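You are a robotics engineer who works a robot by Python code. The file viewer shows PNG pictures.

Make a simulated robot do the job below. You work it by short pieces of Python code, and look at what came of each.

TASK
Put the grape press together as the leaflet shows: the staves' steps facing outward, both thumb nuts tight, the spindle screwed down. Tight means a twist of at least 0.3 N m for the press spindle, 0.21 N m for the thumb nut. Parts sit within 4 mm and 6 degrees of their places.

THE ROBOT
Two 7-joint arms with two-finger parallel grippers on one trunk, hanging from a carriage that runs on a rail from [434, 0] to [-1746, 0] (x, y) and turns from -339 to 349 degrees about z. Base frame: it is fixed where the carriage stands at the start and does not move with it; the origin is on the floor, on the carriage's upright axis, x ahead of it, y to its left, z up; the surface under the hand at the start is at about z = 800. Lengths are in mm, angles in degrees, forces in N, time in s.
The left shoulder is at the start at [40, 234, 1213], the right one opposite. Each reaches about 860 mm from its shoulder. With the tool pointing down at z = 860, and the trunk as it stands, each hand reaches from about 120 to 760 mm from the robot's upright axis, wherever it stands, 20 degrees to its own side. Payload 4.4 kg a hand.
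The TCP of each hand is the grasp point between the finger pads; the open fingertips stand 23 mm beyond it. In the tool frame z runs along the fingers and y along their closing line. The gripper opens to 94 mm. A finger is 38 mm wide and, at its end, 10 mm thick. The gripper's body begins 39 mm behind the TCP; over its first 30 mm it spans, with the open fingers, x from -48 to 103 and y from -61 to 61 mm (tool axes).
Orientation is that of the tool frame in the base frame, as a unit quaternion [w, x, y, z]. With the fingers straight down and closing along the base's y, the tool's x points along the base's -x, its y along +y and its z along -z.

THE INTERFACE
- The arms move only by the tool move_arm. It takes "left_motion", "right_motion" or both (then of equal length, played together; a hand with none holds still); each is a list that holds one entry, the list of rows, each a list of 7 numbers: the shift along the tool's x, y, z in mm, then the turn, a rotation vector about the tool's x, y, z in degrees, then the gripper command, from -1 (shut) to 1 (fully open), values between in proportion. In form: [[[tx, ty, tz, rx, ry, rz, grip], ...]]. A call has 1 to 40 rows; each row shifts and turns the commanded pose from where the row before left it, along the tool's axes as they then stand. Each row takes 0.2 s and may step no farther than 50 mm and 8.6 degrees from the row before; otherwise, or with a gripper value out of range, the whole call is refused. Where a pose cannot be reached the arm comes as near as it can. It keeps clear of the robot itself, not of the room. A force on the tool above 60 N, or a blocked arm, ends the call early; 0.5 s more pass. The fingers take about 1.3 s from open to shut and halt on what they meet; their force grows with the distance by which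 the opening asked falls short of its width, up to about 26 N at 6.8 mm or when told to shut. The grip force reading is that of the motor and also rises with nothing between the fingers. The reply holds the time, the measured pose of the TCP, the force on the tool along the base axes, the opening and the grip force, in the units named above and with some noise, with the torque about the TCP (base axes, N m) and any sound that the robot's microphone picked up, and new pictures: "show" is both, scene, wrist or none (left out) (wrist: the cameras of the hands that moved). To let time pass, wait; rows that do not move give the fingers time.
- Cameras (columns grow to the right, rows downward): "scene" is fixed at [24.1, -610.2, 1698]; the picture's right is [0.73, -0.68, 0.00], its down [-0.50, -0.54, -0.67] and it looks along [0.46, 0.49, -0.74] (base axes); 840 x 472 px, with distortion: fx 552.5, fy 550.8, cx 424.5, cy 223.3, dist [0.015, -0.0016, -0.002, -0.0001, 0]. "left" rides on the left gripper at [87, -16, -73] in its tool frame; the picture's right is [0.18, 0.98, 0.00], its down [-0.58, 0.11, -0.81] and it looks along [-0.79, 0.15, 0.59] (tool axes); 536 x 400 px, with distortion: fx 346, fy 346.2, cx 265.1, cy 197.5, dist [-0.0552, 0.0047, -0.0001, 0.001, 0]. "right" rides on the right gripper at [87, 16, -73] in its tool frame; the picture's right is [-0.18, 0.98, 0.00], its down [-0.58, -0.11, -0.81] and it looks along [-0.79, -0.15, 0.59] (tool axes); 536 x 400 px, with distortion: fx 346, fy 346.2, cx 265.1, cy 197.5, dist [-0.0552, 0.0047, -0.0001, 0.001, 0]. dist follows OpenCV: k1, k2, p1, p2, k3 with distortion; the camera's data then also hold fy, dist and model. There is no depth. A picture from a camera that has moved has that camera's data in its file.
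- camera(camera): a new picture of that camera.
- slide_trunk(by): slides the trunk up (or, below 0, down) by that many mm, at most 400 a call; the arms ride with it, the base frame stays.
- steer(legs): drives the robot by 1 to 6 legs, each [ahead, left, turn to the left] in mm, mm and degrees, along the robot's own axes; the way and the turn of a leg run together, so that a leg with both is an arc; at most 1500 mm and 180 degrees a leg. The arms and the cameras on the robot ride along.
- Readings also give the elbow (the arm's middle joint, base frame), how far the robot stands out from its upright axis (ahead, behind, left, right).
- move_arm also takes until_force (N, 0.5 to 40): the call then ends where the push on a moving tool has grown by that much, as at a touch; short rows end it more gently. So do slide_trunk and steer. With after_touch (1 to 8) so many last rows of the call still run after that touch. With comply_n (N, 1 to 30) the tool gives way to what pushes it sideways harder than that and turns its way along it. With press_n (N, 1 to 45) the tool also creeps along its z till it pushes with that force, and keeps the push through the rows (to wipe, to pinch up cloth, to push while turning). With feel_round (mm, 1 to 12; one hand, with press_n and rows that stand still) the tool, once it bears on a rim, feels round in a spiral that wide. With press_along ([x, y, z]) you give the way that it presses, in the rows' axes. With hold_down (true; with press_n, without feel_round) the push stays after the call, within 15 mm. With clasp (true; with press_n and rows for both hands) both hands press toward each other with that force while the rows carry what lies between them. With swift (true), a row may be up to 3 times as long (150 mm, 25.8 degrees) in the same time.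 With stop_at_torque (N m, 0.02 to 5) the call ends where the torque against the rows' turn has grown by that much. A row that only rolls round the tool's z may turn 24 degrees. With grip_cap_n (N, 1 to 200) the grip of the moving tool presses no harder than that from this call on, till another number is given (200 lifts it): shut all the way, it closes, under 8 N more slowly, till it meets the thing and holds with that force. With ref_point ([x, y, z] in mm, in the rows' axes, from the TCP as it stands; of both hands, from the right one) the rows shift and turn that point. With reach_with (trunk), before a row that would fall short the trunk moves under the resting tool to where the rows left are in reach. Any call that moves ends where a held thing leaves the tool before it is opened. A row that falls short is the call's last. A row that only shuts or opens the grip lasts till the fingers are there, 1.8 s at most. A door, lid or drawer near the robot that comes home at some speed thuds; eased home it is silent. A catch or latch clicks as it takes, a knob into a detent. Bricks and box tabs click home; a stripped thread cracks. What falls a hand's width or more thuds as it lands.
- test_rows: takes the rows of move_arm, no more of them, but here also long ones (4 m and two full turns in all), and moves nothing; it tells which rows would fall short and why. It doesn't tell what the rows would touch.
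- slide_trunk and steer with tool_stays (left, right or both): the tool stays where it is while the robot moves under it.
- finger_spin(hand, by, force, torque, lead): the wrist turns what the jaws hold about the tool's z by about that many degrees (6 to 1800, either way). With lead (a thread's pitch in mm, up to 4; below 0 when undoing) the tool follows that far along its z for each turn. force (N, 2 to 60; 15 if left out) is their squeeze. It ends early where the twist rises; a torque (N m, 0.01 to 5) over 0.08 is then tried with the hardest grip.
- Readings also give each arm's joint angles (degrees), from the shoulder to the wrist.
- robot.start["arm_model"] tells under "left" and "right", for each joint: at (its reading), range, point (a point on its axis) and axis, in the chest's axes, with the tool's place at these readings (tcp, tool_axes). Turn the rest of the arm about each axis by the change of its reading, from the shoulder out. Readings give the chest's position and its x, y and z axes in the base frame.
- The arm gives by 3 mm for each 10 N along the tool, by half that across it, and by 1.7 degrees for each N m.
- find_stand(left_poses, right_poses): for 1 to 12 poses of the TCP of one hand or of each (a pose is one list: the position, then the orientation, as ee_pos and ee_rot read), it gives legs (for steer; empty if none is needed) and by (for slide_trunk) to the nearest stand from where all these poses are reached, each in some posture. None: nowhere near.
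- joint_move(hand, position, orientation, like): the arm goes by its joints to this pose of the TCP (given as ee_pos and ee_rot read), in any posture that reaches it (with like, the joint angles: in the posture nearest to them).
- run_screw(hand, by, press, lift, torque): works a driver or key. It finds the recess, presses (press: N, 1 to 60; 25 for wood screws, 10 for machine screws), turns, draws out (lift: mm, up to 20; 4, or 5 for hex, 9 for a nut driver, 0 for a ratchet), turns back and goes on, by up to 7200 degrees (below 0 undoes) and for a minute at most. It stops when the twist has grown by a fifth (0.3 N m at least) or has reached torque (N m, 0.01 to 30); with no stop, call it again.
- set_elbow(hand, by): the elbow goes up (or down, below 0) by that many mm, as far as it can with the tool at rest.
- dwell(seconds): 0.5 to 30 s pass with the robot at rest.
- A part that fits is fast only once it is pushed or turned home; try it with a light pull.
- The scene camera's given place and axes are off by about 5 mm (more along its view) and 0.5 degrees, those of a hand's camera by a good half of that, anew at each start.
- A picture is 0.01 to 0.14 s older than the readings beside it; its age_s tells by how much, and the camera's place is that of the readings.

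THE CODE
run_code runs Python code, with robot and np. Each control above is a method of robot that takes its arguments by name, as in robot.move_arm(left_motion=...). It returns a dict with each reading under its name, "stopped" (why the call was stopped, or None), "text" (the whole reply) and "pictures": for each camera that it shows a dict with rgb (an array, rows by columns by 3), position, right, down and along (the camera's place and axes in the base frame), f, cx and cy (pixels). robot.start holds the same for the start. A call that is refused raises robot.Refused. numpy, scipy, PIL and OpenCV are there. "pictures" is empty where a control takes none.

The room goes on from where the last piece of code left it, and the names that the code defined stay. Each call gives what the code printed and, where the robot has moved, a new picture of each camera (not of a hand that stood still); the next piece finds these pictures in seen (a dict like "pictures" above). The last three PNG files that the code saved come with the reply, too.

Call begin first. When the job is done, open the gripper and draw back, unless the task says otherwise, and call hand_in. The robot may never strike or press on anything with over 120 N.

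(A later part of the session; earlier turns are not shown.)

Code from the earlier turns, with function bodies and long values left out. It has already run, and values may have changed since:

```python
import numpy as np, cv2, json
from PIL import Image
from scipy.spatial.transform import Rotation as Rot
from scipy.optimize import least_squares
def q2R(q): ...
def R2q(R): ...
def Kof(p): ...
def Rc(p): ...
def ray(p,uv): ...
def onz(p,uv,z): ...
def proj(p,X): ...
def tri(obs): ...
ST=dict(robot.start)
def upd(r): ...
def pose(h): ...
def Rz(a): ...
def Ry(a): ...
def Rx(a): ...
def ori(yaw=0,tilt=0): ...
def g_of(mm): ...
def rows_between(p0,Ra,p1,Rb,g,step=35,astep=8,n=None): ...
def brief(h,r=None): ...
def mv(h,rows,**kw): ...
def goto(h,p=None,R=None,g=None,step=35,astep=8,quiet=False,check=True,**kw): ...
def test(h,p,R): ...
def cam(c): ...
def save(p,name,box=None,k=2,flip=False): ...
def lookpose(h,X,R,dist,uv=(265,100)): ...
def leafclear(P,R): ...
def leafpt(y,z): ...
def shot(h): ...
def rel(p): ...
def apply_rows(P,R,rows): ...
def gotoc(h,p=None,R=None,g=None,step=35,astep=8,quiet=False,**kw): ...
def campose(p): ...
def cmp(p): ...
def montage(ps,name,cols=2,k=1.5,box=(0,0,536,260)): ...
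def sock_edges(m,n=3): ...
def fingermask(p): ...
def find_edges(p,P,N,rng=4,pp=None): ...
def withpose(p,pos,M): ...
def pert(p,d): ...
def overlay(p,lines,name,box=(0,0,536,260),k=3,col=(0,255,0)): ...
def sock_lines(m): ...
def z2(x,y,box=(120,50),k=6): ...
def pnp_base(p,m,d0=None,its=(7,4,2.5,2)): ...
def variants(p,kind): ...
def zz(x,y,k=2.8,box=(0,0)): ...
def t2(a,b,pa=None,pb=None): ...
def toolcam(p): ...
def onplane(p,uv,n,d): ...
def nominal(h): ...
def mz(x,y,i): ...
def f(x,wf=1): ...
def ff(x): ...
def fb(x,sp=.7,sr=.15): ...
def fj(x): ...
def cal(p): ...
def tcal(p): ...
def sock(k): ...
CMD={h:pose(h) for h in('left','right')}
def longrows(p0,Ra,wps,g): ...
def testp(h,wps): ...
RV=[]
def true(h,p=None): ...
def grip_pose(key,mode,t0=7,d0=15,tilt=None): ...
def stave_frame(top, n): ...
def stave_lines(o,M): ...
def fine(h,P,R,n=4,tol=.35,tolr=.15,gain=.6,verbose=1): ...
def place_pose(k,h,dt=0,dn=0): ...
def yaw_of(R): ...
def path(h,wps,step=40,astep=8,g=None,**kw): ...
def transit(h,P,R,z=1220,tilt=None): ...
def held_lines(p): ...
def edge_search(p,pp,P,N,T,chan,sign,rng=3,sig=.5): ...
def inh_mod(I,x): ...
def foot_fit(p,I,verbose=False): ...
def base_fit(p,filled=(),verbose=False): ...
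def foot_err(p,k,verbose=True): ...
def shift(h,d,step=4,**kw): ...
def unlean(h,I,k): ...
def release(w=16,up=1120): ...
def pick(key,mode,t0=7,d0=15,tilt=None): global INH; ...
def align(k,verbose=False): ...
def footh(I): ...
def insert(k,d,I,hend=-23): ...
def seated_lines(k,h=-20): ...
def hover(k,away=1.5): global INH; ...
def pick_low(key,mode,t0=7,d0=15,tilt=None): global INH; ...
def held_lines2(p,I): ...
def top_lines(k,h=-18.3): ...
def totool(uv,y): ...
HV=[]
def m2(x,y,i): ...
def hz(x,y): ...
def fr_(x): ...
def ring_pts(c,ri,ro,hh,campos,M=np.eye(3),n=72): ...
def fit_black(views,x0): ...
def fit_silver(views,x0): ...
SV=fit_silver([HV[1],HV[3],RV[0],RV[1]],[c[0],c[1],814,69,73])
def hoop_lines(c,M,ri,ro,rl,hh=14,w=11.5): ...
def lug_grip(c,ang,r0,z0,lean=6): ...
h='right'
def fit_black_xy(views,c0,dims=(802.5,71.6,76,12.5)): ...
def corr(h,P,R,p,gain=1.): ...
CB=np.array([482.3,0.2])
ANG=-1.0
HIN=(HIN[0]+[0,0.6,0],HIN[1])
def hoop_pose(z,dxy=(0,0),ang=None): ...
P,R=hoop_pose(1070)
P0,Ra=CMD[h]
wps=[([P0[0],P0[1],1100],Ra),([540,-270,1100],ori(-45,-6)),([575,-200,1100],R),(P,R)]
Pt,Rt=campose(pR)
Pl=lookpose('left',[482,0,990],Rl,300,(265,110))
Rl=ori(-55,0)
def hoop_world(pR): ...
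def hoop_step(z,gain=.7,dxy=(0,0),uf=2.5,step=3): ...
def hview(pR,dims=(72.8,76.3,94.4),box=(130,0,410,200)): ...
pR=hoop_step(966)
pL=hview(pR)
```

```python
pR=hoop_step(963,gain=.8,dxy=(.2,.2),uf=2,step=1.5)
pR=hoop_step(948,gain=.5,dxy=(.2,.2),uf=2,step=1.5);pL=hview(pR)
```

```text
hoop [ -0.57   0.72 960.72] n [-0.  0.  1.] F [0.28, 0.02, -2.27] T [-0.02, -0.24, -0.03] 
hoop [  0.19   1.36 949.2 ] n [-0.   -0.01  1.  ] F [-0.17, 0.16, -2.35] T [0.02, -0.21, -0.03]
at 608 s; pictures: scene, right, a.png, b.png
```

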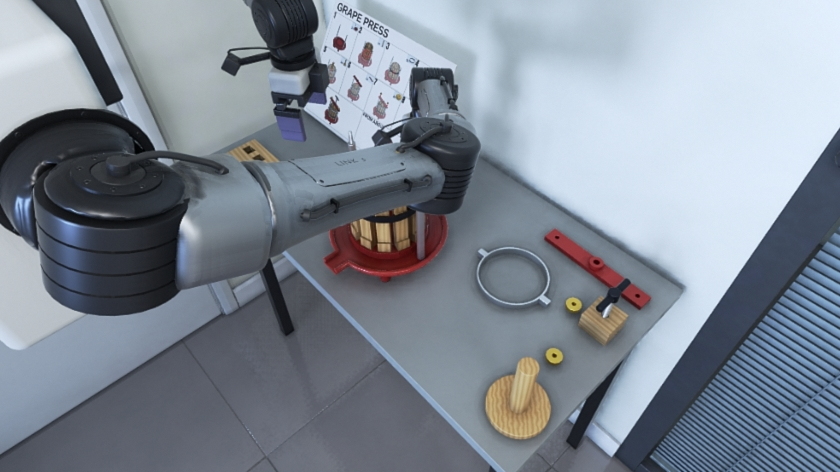

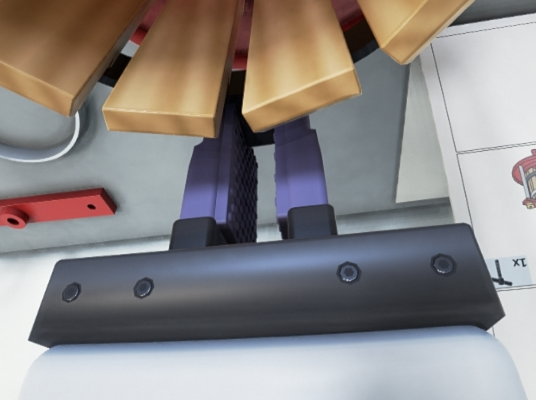

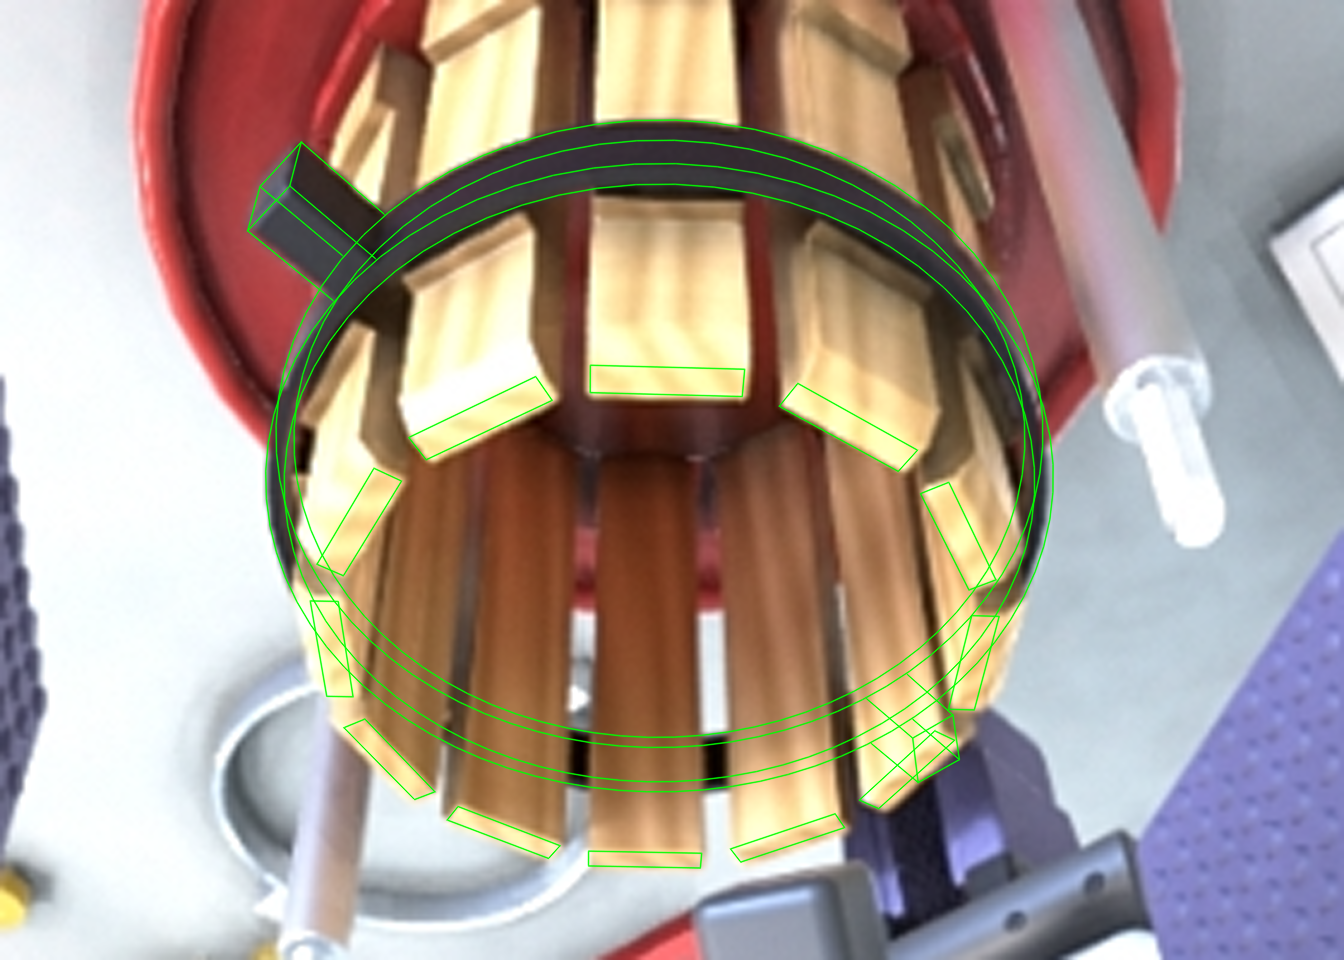

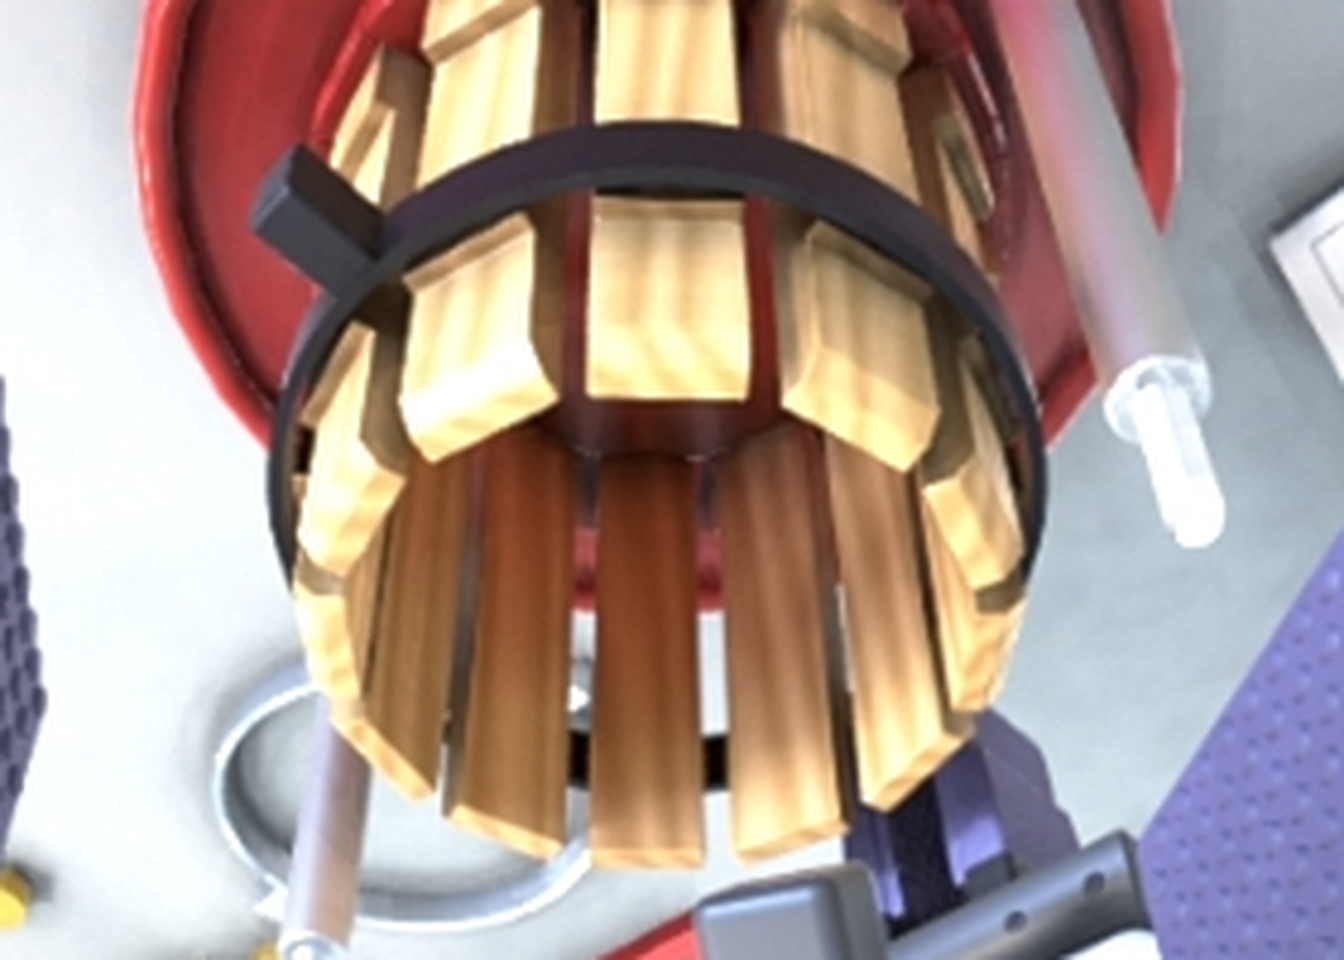

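```python
pR=hoop_step(925,gain=.6,uf=2.5,step=3)
pR=hoop_step(900,gain=.6,uf=2.5,step=3);pL=hview(pR,box=(130,0,410,240))
if not ST['stopped']:
    pR=hoop_step(879,gain=.5,uf=2.5,step=1.5);pL=shot('left');save(pL,'c.png',(130,0,410,240),4.8)
```

```text
hoop [  0.49   0.52 925.5 ] n [-0. -0.  1.] F [0.15, 0.01, -2.16] T [-0.01, -0.23, -0.01] 
hoop [ -0.25  -1.69 899.43] n [0. 0. 1.] F [0.09, -0.11, -2.27] T [-0.01, -0.23, 0.0] 
hoop [  1.11   0.51 887.7 ] n [ 0.01 -0.    1.  ] F [0.0, -0.5, -1.11] T [0.05, -0.06, 0.02] STOP
at 619 s; pictures: scene, right, a.png, b.png, c.png
```

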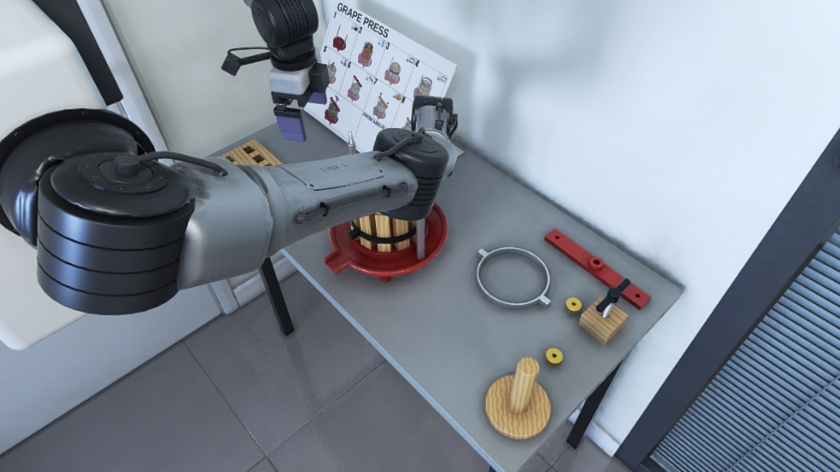

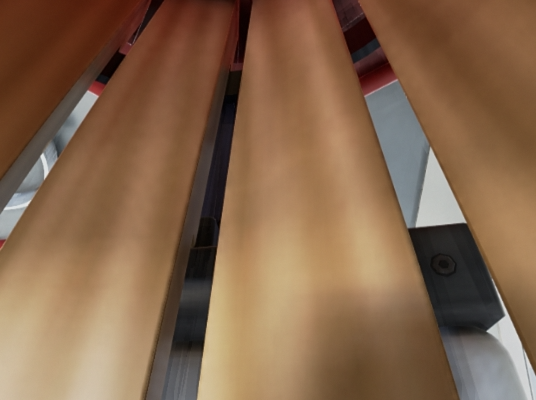

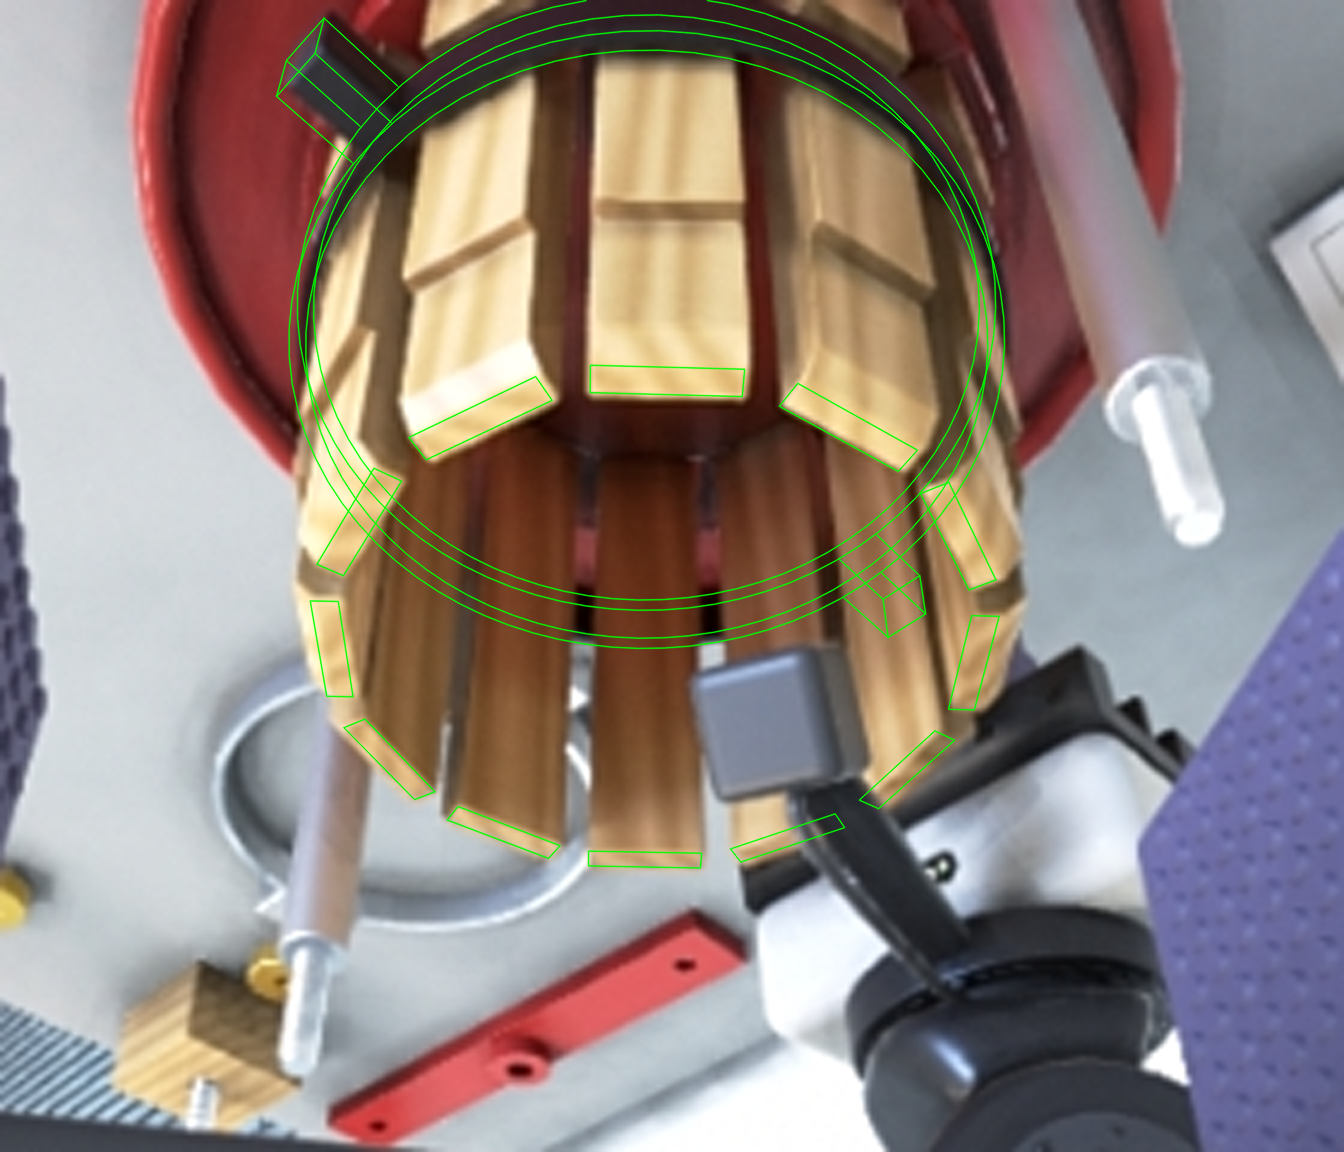

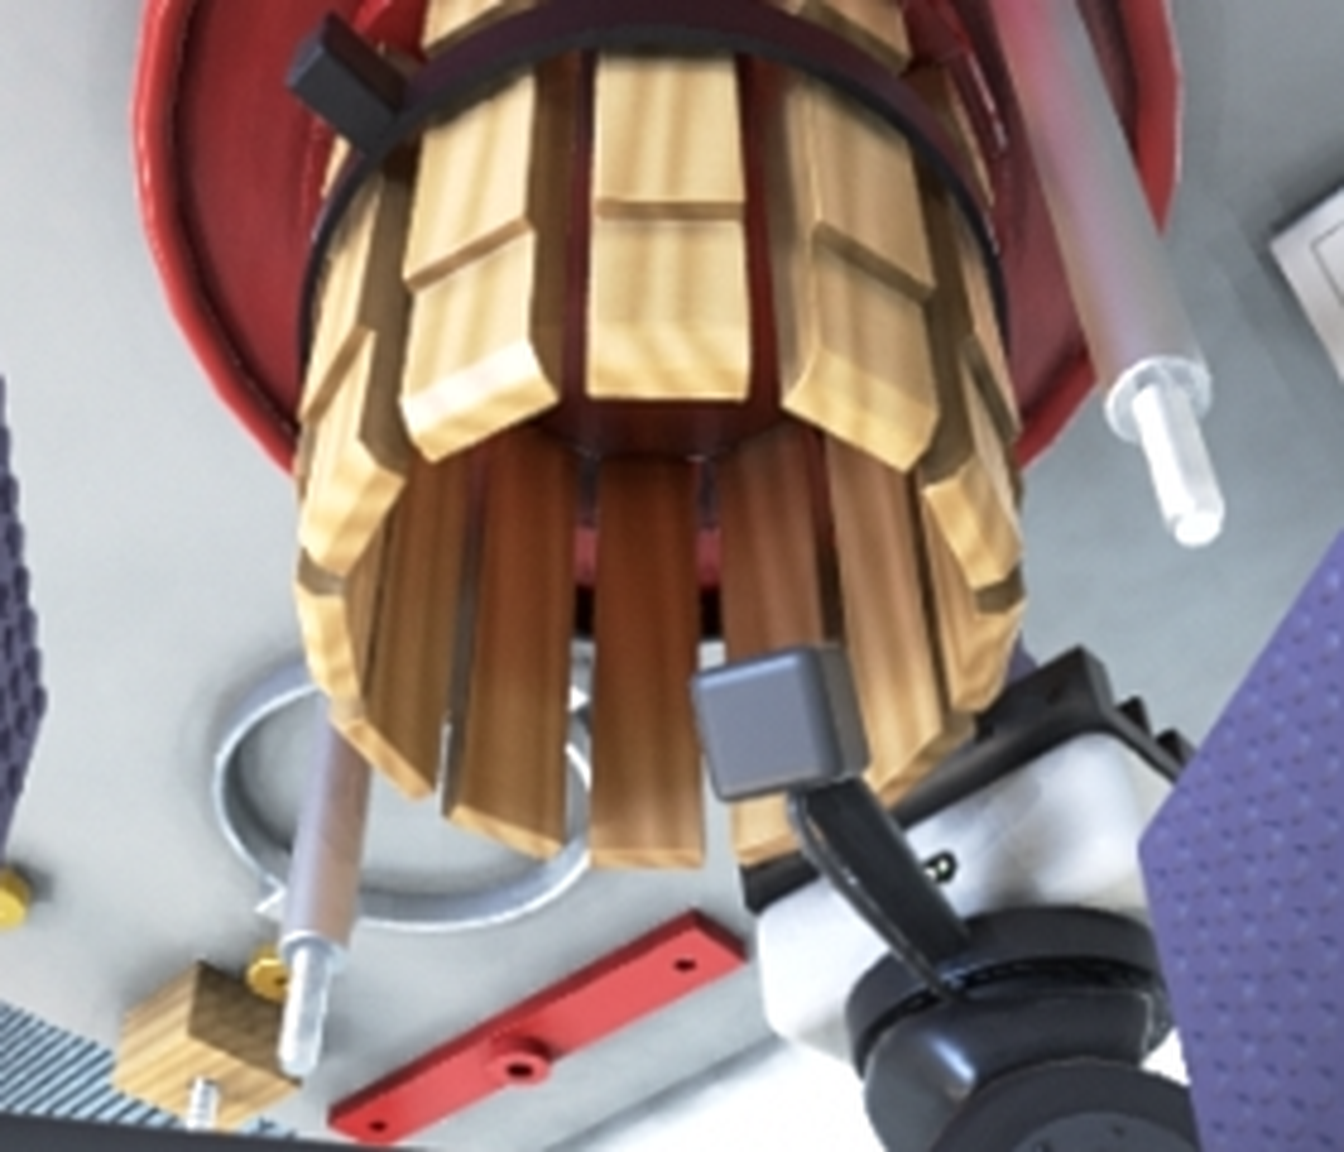

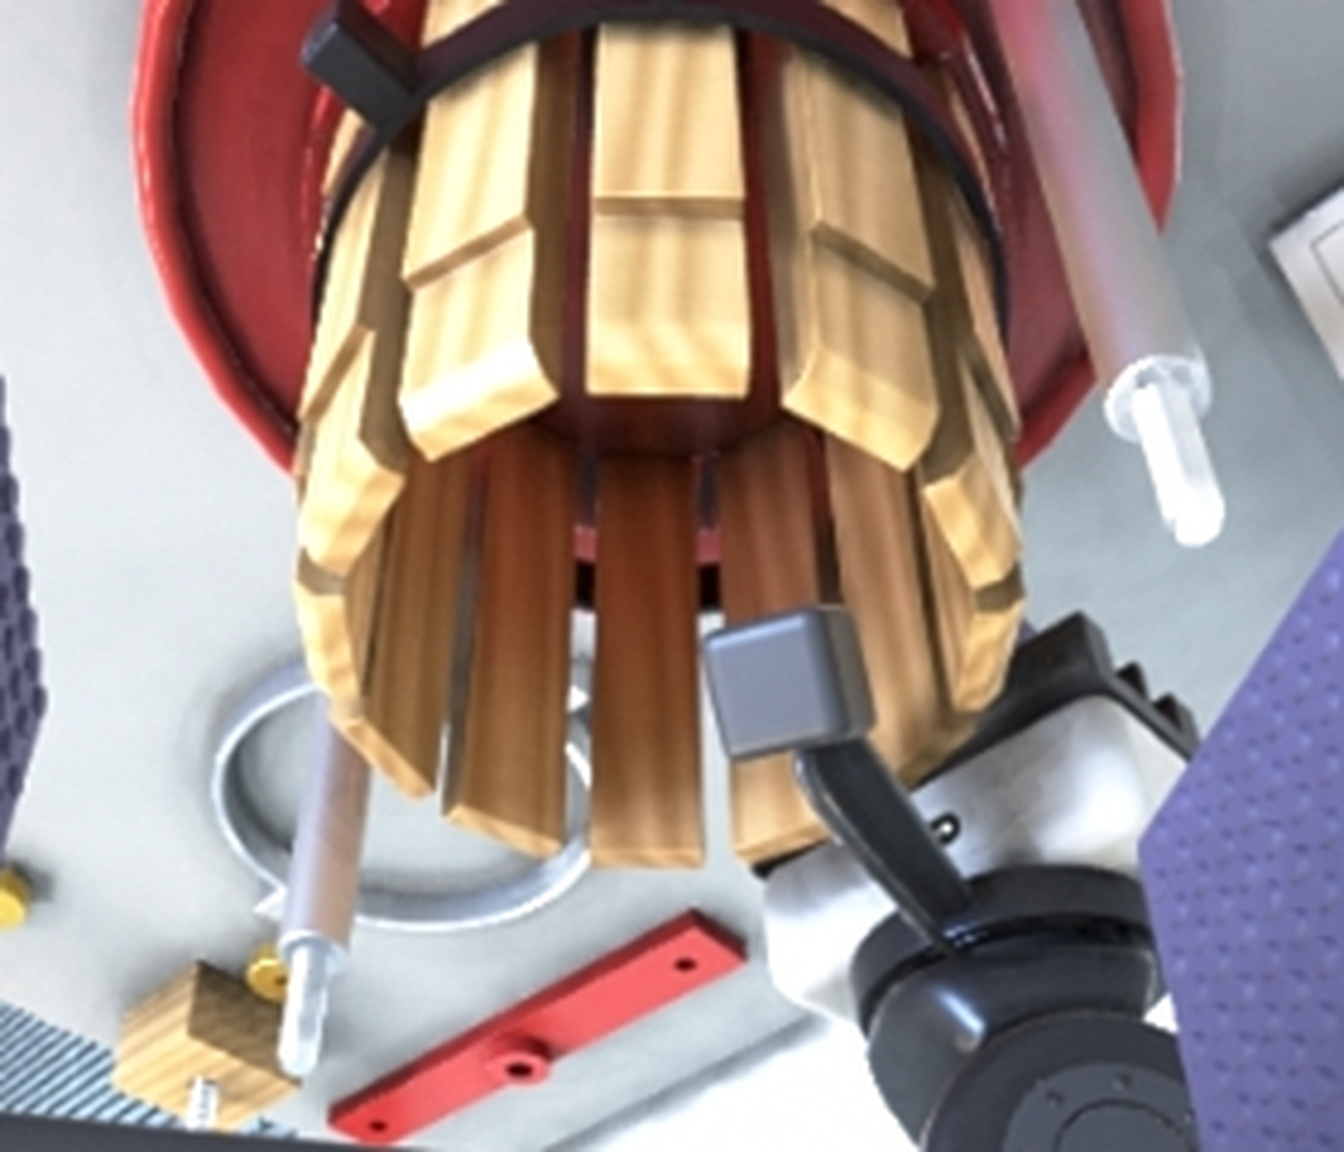

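```python
gotoc(h,g=g_of(20));upd(robot.dwell(seconds=.5))
r=shift(h,[3,0,20],step=3,until_force=3);print(r['stopped'])
r=shift(h,[2,0,110],step=5,until_force=4);print(r['stopped'])
pL=shot('left');save(pL,'b.png',(130,0,410,240),4.8)
path(h,[([585,0,1110],CMD[h][1]),([560,-230,1110],ori(10,-15)),([570,-235,1030],ori(10,-28))],g=1)
q=shot(h);SV2=fit_silver([q,HV[1],RV[1]],SV)
overlay(cal(q),hoop_lines(np.r_[SV[:2],800.5],Rz(-90),69.3,72.7,91.5),'a.png',(100,0,440,240),4)
```

```text
right t 619.8 p [585.1   0.3 912.6] yaw -0.9 z [-0.1  -0.   -0.99] F [0.3, -0.1, 0.6] T [-0.03, 0.01, -0.05] open 19.5 ff 0.1 stop None
None
None
[ 601.65 -240.12  815.58   68.88   72.28] [np.int64(140), np.int64(143), np.int64(129)] 0.48844715727686094
at 631 s; pictures: scene, right, b.png, a.png
```

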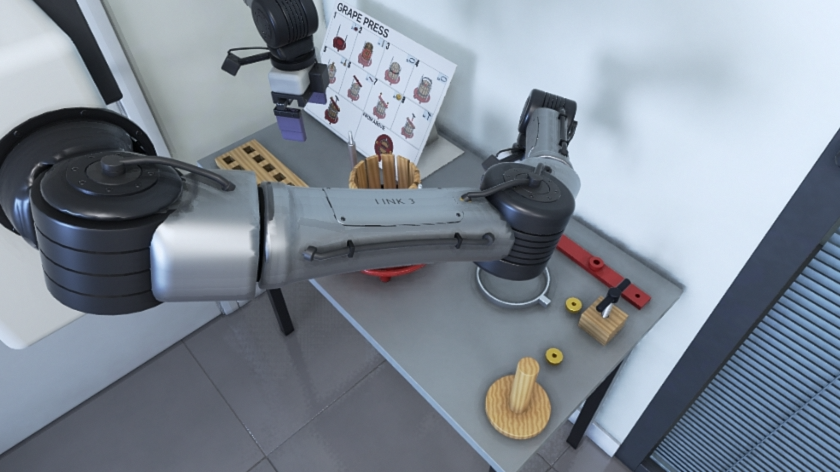

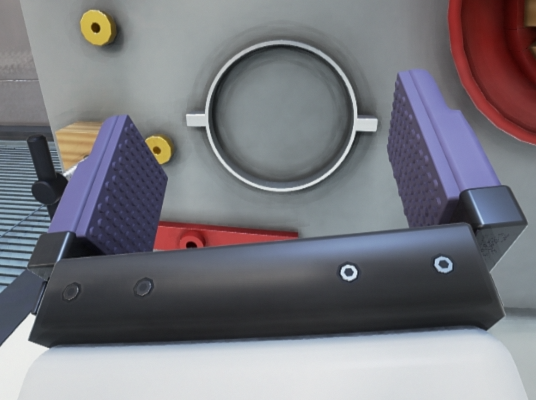

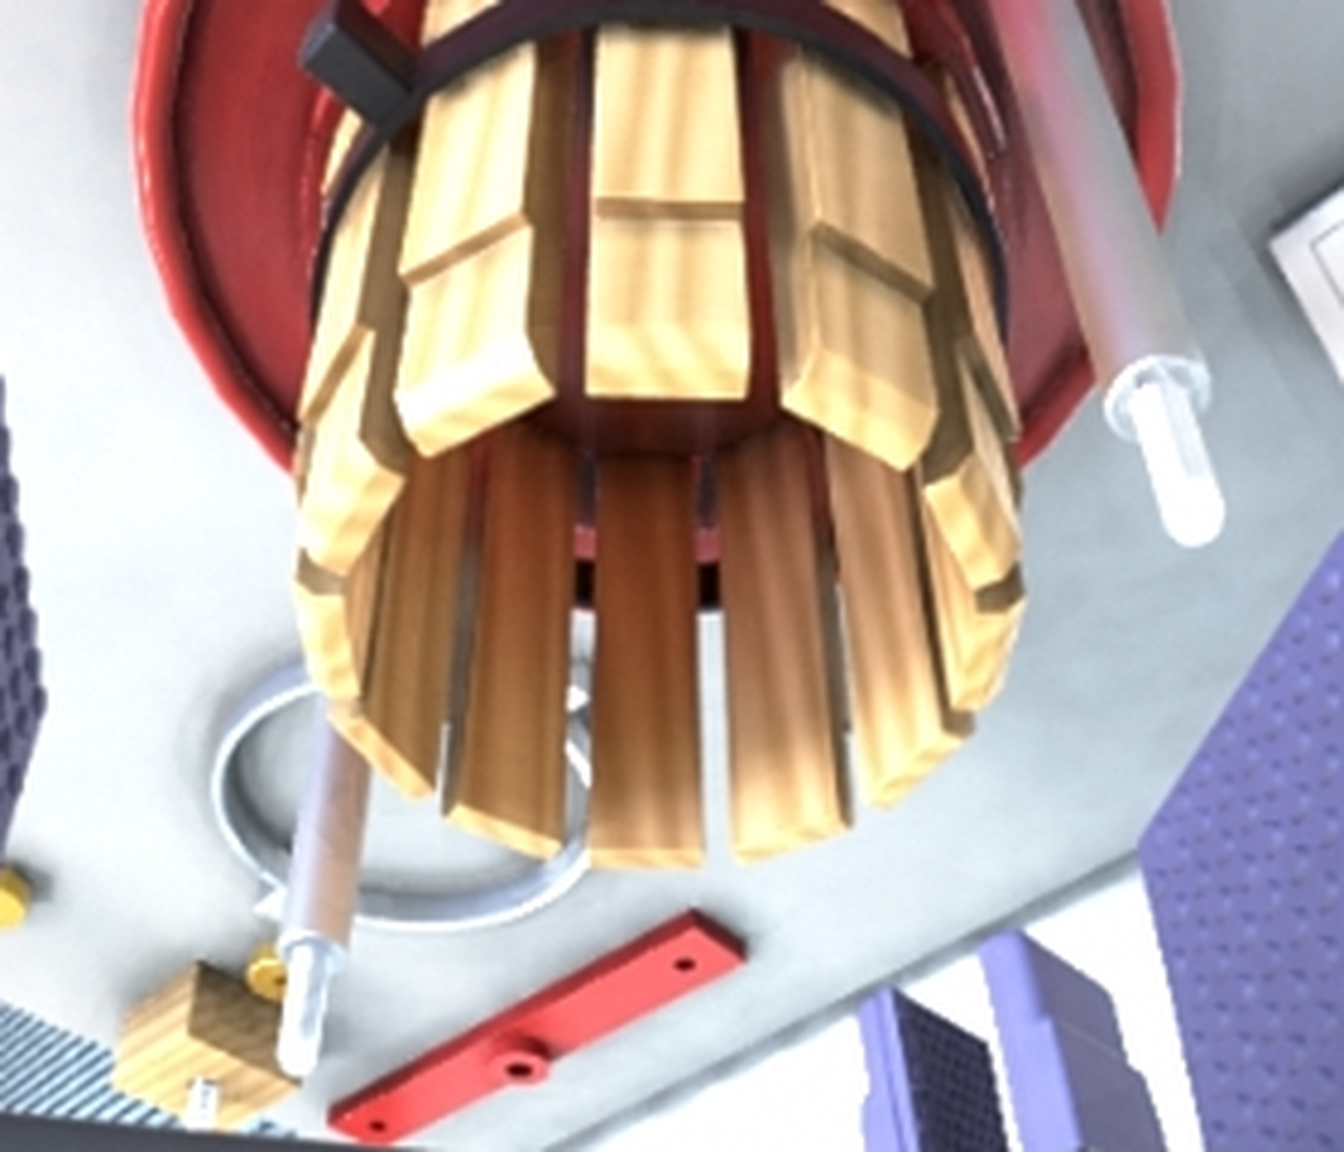

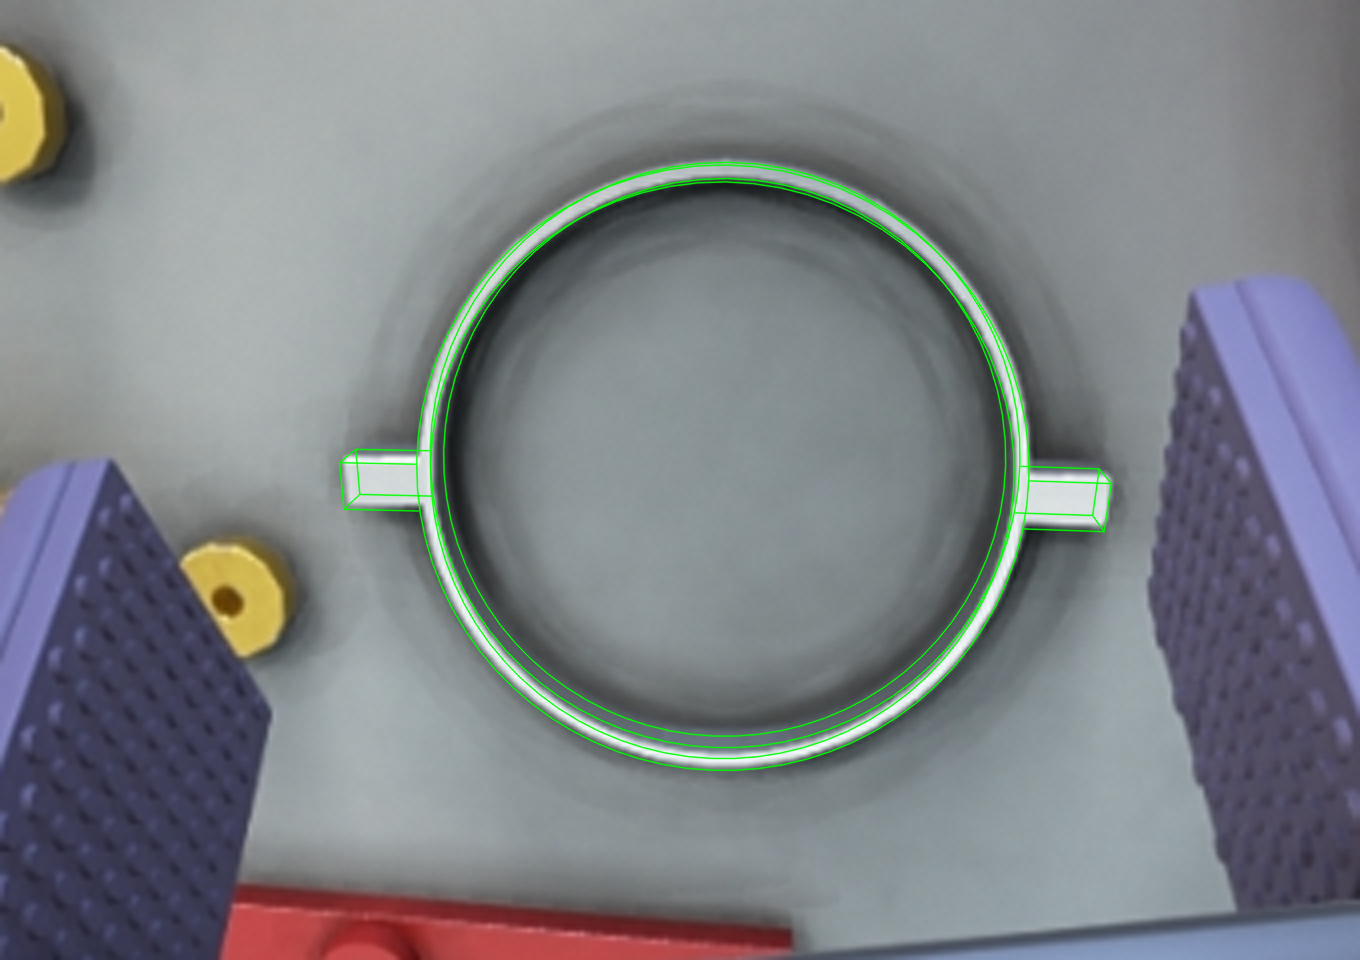

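```python
r=upd(robot.slide_trunk(by=-90,tool_stays='both'));print(r['stopped'],ST['chest position']);CMD={k:pose(k) for k in('left','right')}
cS=np.array([602.2,-240.3,801.]);aS=89.8
P,R=lug_grip(cS,aS,74.7,806.5);print(P)
wps=[([600,-220,1060],ori(40,-12)),(P+[0,-30,220],R),(P+[0,0,110],R)]
print(testp(h,wps+[(P,R)]))
path(h,wps,g=g_of(32),step=25);brief(h);print(ST['right_elbow'],ST['right_joint angles'])
r=gotoc(h,P+[0,0,35],R,step=5,until_force=4)
p=shot(h);Pt,Rt=campose(p);print(P+[0,0,35]-Pt,Rot.from_matrix(R@Rt.T).as_rotvec(degrees=True))
overlay(cal(p),hoop_lines(cS,Rz(aS),69.2,72.5,91),'a.png',(100,0,440,220),4)
```

```text
None [-0.3, 0.3, 1283.7]
[ 602.54 -144.3   827.39]
every row is in reach
right t 636.6 p [ 603.1 -144.5  935.1] yaw 89.7 z [-0.   -0.1  -0.99] F [0.0, -0.1, 0.1] T [0.0, -0.01, 0.0] open 32.1 ff 0.1 stop None
[379.5, -356.4, 1178.6] [74.1, 23.3, -93.6, 72.8, 75.1, -81.3, -37.8]
right t 640.0 p [ 601.2 -143.2  861.8] yaw 90.0 z [-0.   -0.1  -0.99] F [0.9, 0.4, -0.5] T [-0.03, 0.01, 0.01] open 32.1 ff 0.0 stop None
[ 1.72  0.55 -0.88] [-0.08 -0.17 -0.01]
at 641 s; pictures: scene, right, a.png
```

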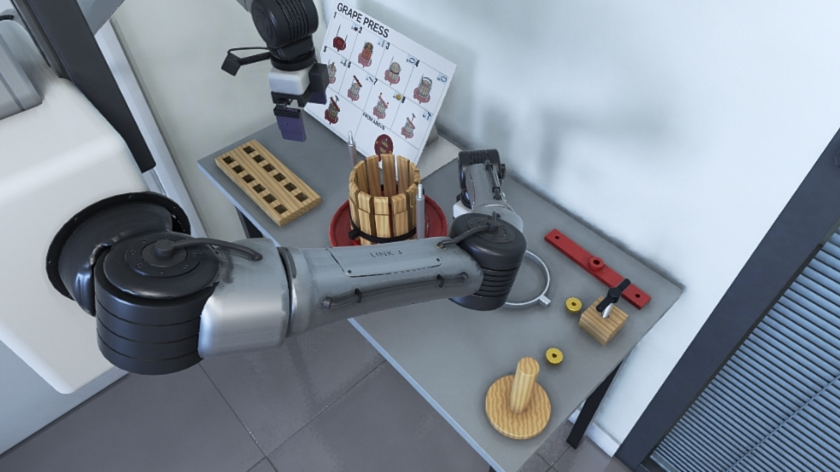

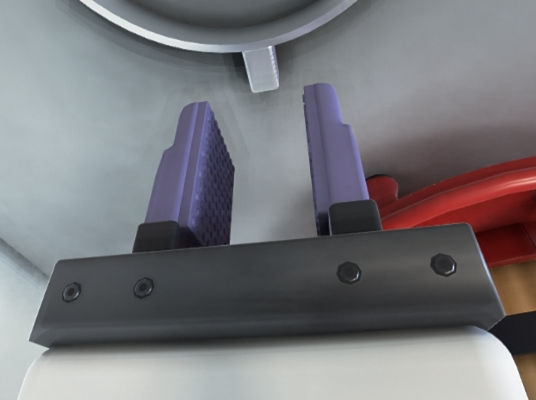

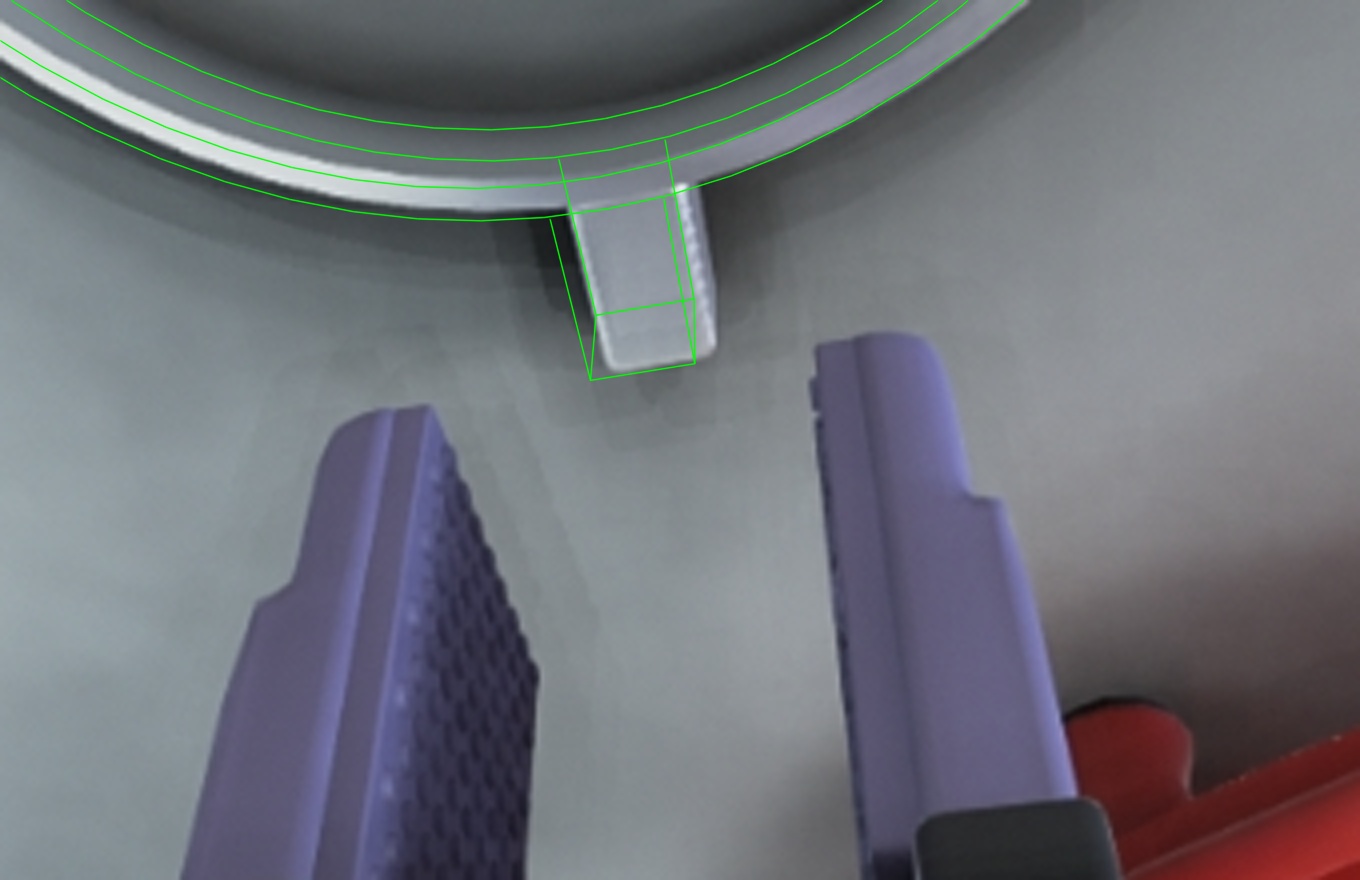

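```python
cS=cS+[-2.1,-.5,0]
P,R=lug_grip(cS,aS,74.7,806.5)
P1,R1=corr(h,P+[0,0,35],R,p);gotoc(h,P1-[0,0,21],R1,step=5,until_force=4)
p=shot(h);P1,R1=corr(h,P+[0,0,14],R,p,.6);r=gotoc(h,P1-[0,0,19],R1,step=2,until_force=3)
p=shot(h);Pt,Rt=campose(p);print(P-Pt,'low corner z',(Pt+Rt@[-19,0,23])[2])
assert (Pt+Rt@[-19,0,23])[2]<804
shift(h,[0,0,1.0],step=1)
gotoc(h,g=-1);pg=shot(h);Pt,Rt=campose(pg)
c0=Rt.T@(cS-[0,0,.5]-Pt);c0[1]=0
HIN=(c0,R.T@Rz(aS));print(HIN)
r=shift(h,[0,0,8],step=2);r=shift(h,[0,-20,50],step=6,until_force=5);p2=shot(h);brief(h);print(ST['right_mean force'])
ims=[overlay(tcal(q),hoop_lines(*HIN,69.2,72.5,91)[:4],None,(0,0,536,180),2.5) for q in(pg,p2)]
Image.fromarray(np.vstack(ims)).save('a.png')
```

```text
right t 642.0 p [ 602.5 -142.1  839.6] yaw 89.8 z [-0.   -0.1  -0.99] F [-0.4, 0.0, 1.4] T [0.03, 0.05, 0.01] open 32.1 ff 0.0 stop None
right t 645.1 p [ 602.1 -143.7  824.2] yaw 89.9 z [-0.   -0.1  -0.99] F [-0.2, 0.1, 1.0] T [0.04, -0.01, -0.01] open 32.1 ff 0.2 stop stopped in row 10 (right hand): the force on the tool changed by as much as was asked; the commanded pose now lies on the row's line, as far along as the tool got
[-0.06  0.37  1.21] low corner z 801.3218581262768
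right t 647.1 p [ 602.3 -143.3  827.3] yaw 89.3 z [-0.   -0.11 -0.99] F [-0.8, -0.5, 0.1] T [0.02, -0.02, 0.02] open 11.7 ff 26.1 stop None
(array([91.86,  0.  , 35.36]), array([[-0.99,  0.  ,  0.1 ],
       [-0.  ,  1.  ,  0.  ],
       [-0.1 ,  0.  , -0.99]]))
right t 651.9 p [ 600.7 -164.1  883.8] yaw 89.3 z [-0.   -0.1  -0.99] F [0.1, -0.1, -2.9] T [0.21, -0.01, -0.03] open 11.7 ff 25.9 stop None
[-0.13, 0.12, -2.22]
at 652 s; pictures: scene, right, a.png
```

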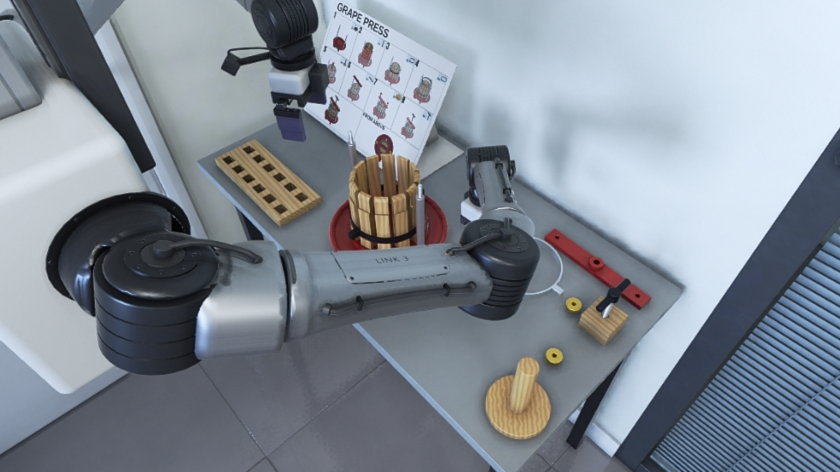

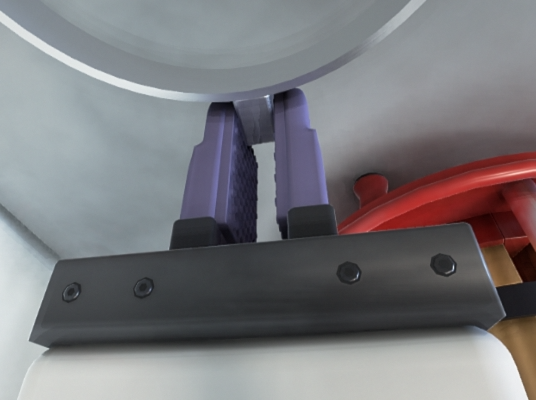

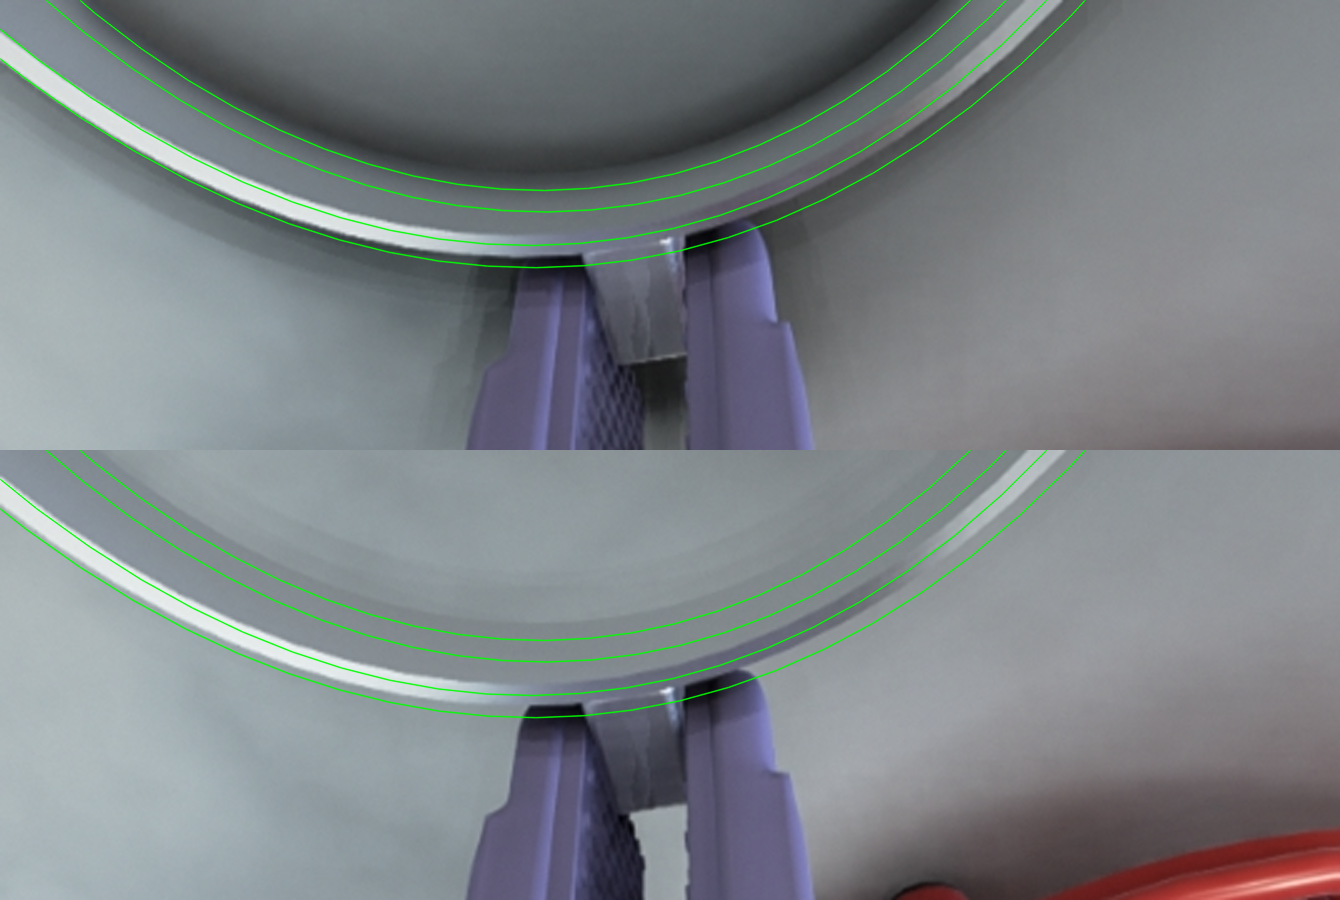

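```python
a=np.radians(np.linspace(-50,50,41));er_=np.c_[np.cos(a),np.sin(a),0*a];et_=np.c_[-np.sin(a),np.cos(a),0*a]
x=np.zeros(2);tc=tcal(pg)
pts=lambda x:HIN[0]+(np.vstack([er_*72.4,er_*69.2])+[x[0],x[1],14])@HIN[1].T
for rng in(8,4,2):
    e,nv,gm,ok,co,ci=edge_search(pg,tc,pts(x),np.vstack([er_,-er_])@HIN[1].T,np.vstack([et_,et_])@HIN[1].T,pg['rgb'][...,1].astype(float),-1,rng)
    ok&=(gm>12)&(ci[:,1]>130)
    r=least_squares(lambda x:((proj(tc,pts(x)[ok])-e[ok])*nv[ok]).sum(1),x,loss='soft_l1',f_scale=.5);x=r.x;print(x,ok.sum(),np.median(abs(r.fun)))
HIN=(HIN[0]+HIN[1]@[x[0],x[1],0],HIN[1]);print(HIN[0])
P,R=hoop_pose(1070);P0,Ra=CMD[h]
wps=[([P0[0],P0[1],1100],Ra),([620,-140,1100],ori(45,-6)),([600,-110,1100],R),(P,R)]
print(testp(h,wps+[hoop_pose(955)]))
r=path(h,wps,step=18,astep=4);brief(h)
r=gotoc(h,*hoop_pose(1014),step=4,until_force=3)
pR=hoop_step(1004);pL=hview(pR,(69.2,72.4,90.8),(120,20,420,220))
```

```text
[-1.69 -0.92] 42 0.11059801014439921
[-1.66 -0.94] 43 0.09704773898879816
[-1.66 -0.94] 43 0.12849394852999238
[93.51 -0.94 35.53]
every row is in reach
right t 661.6 p [ 578.6   -0.7 1096.5] yaw -0.9 z [-0.11  0.   -0.99] F [0.3, 0.8, -3.0] T [-0.02, -0.22, 0.0] open 11.7 ff 26.2 stop None
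right t 664.8 p [ 579.     0.4 1039.2] yaw -0.9 z [-0.11  0.   -0.99] F [0.7, 1.0, -1.8] T [0.01, -0.22, -0.03] open 11.7 ff 26.0 stop None
hoop [  -1.97    0.15 1004.71] n [-0.  0.  1.] F [-0.04, 0.24, -2.18] T [-0.03, -0.23, 0.0]
at 667 s; pictures: scene, right, a.png, b.png
```

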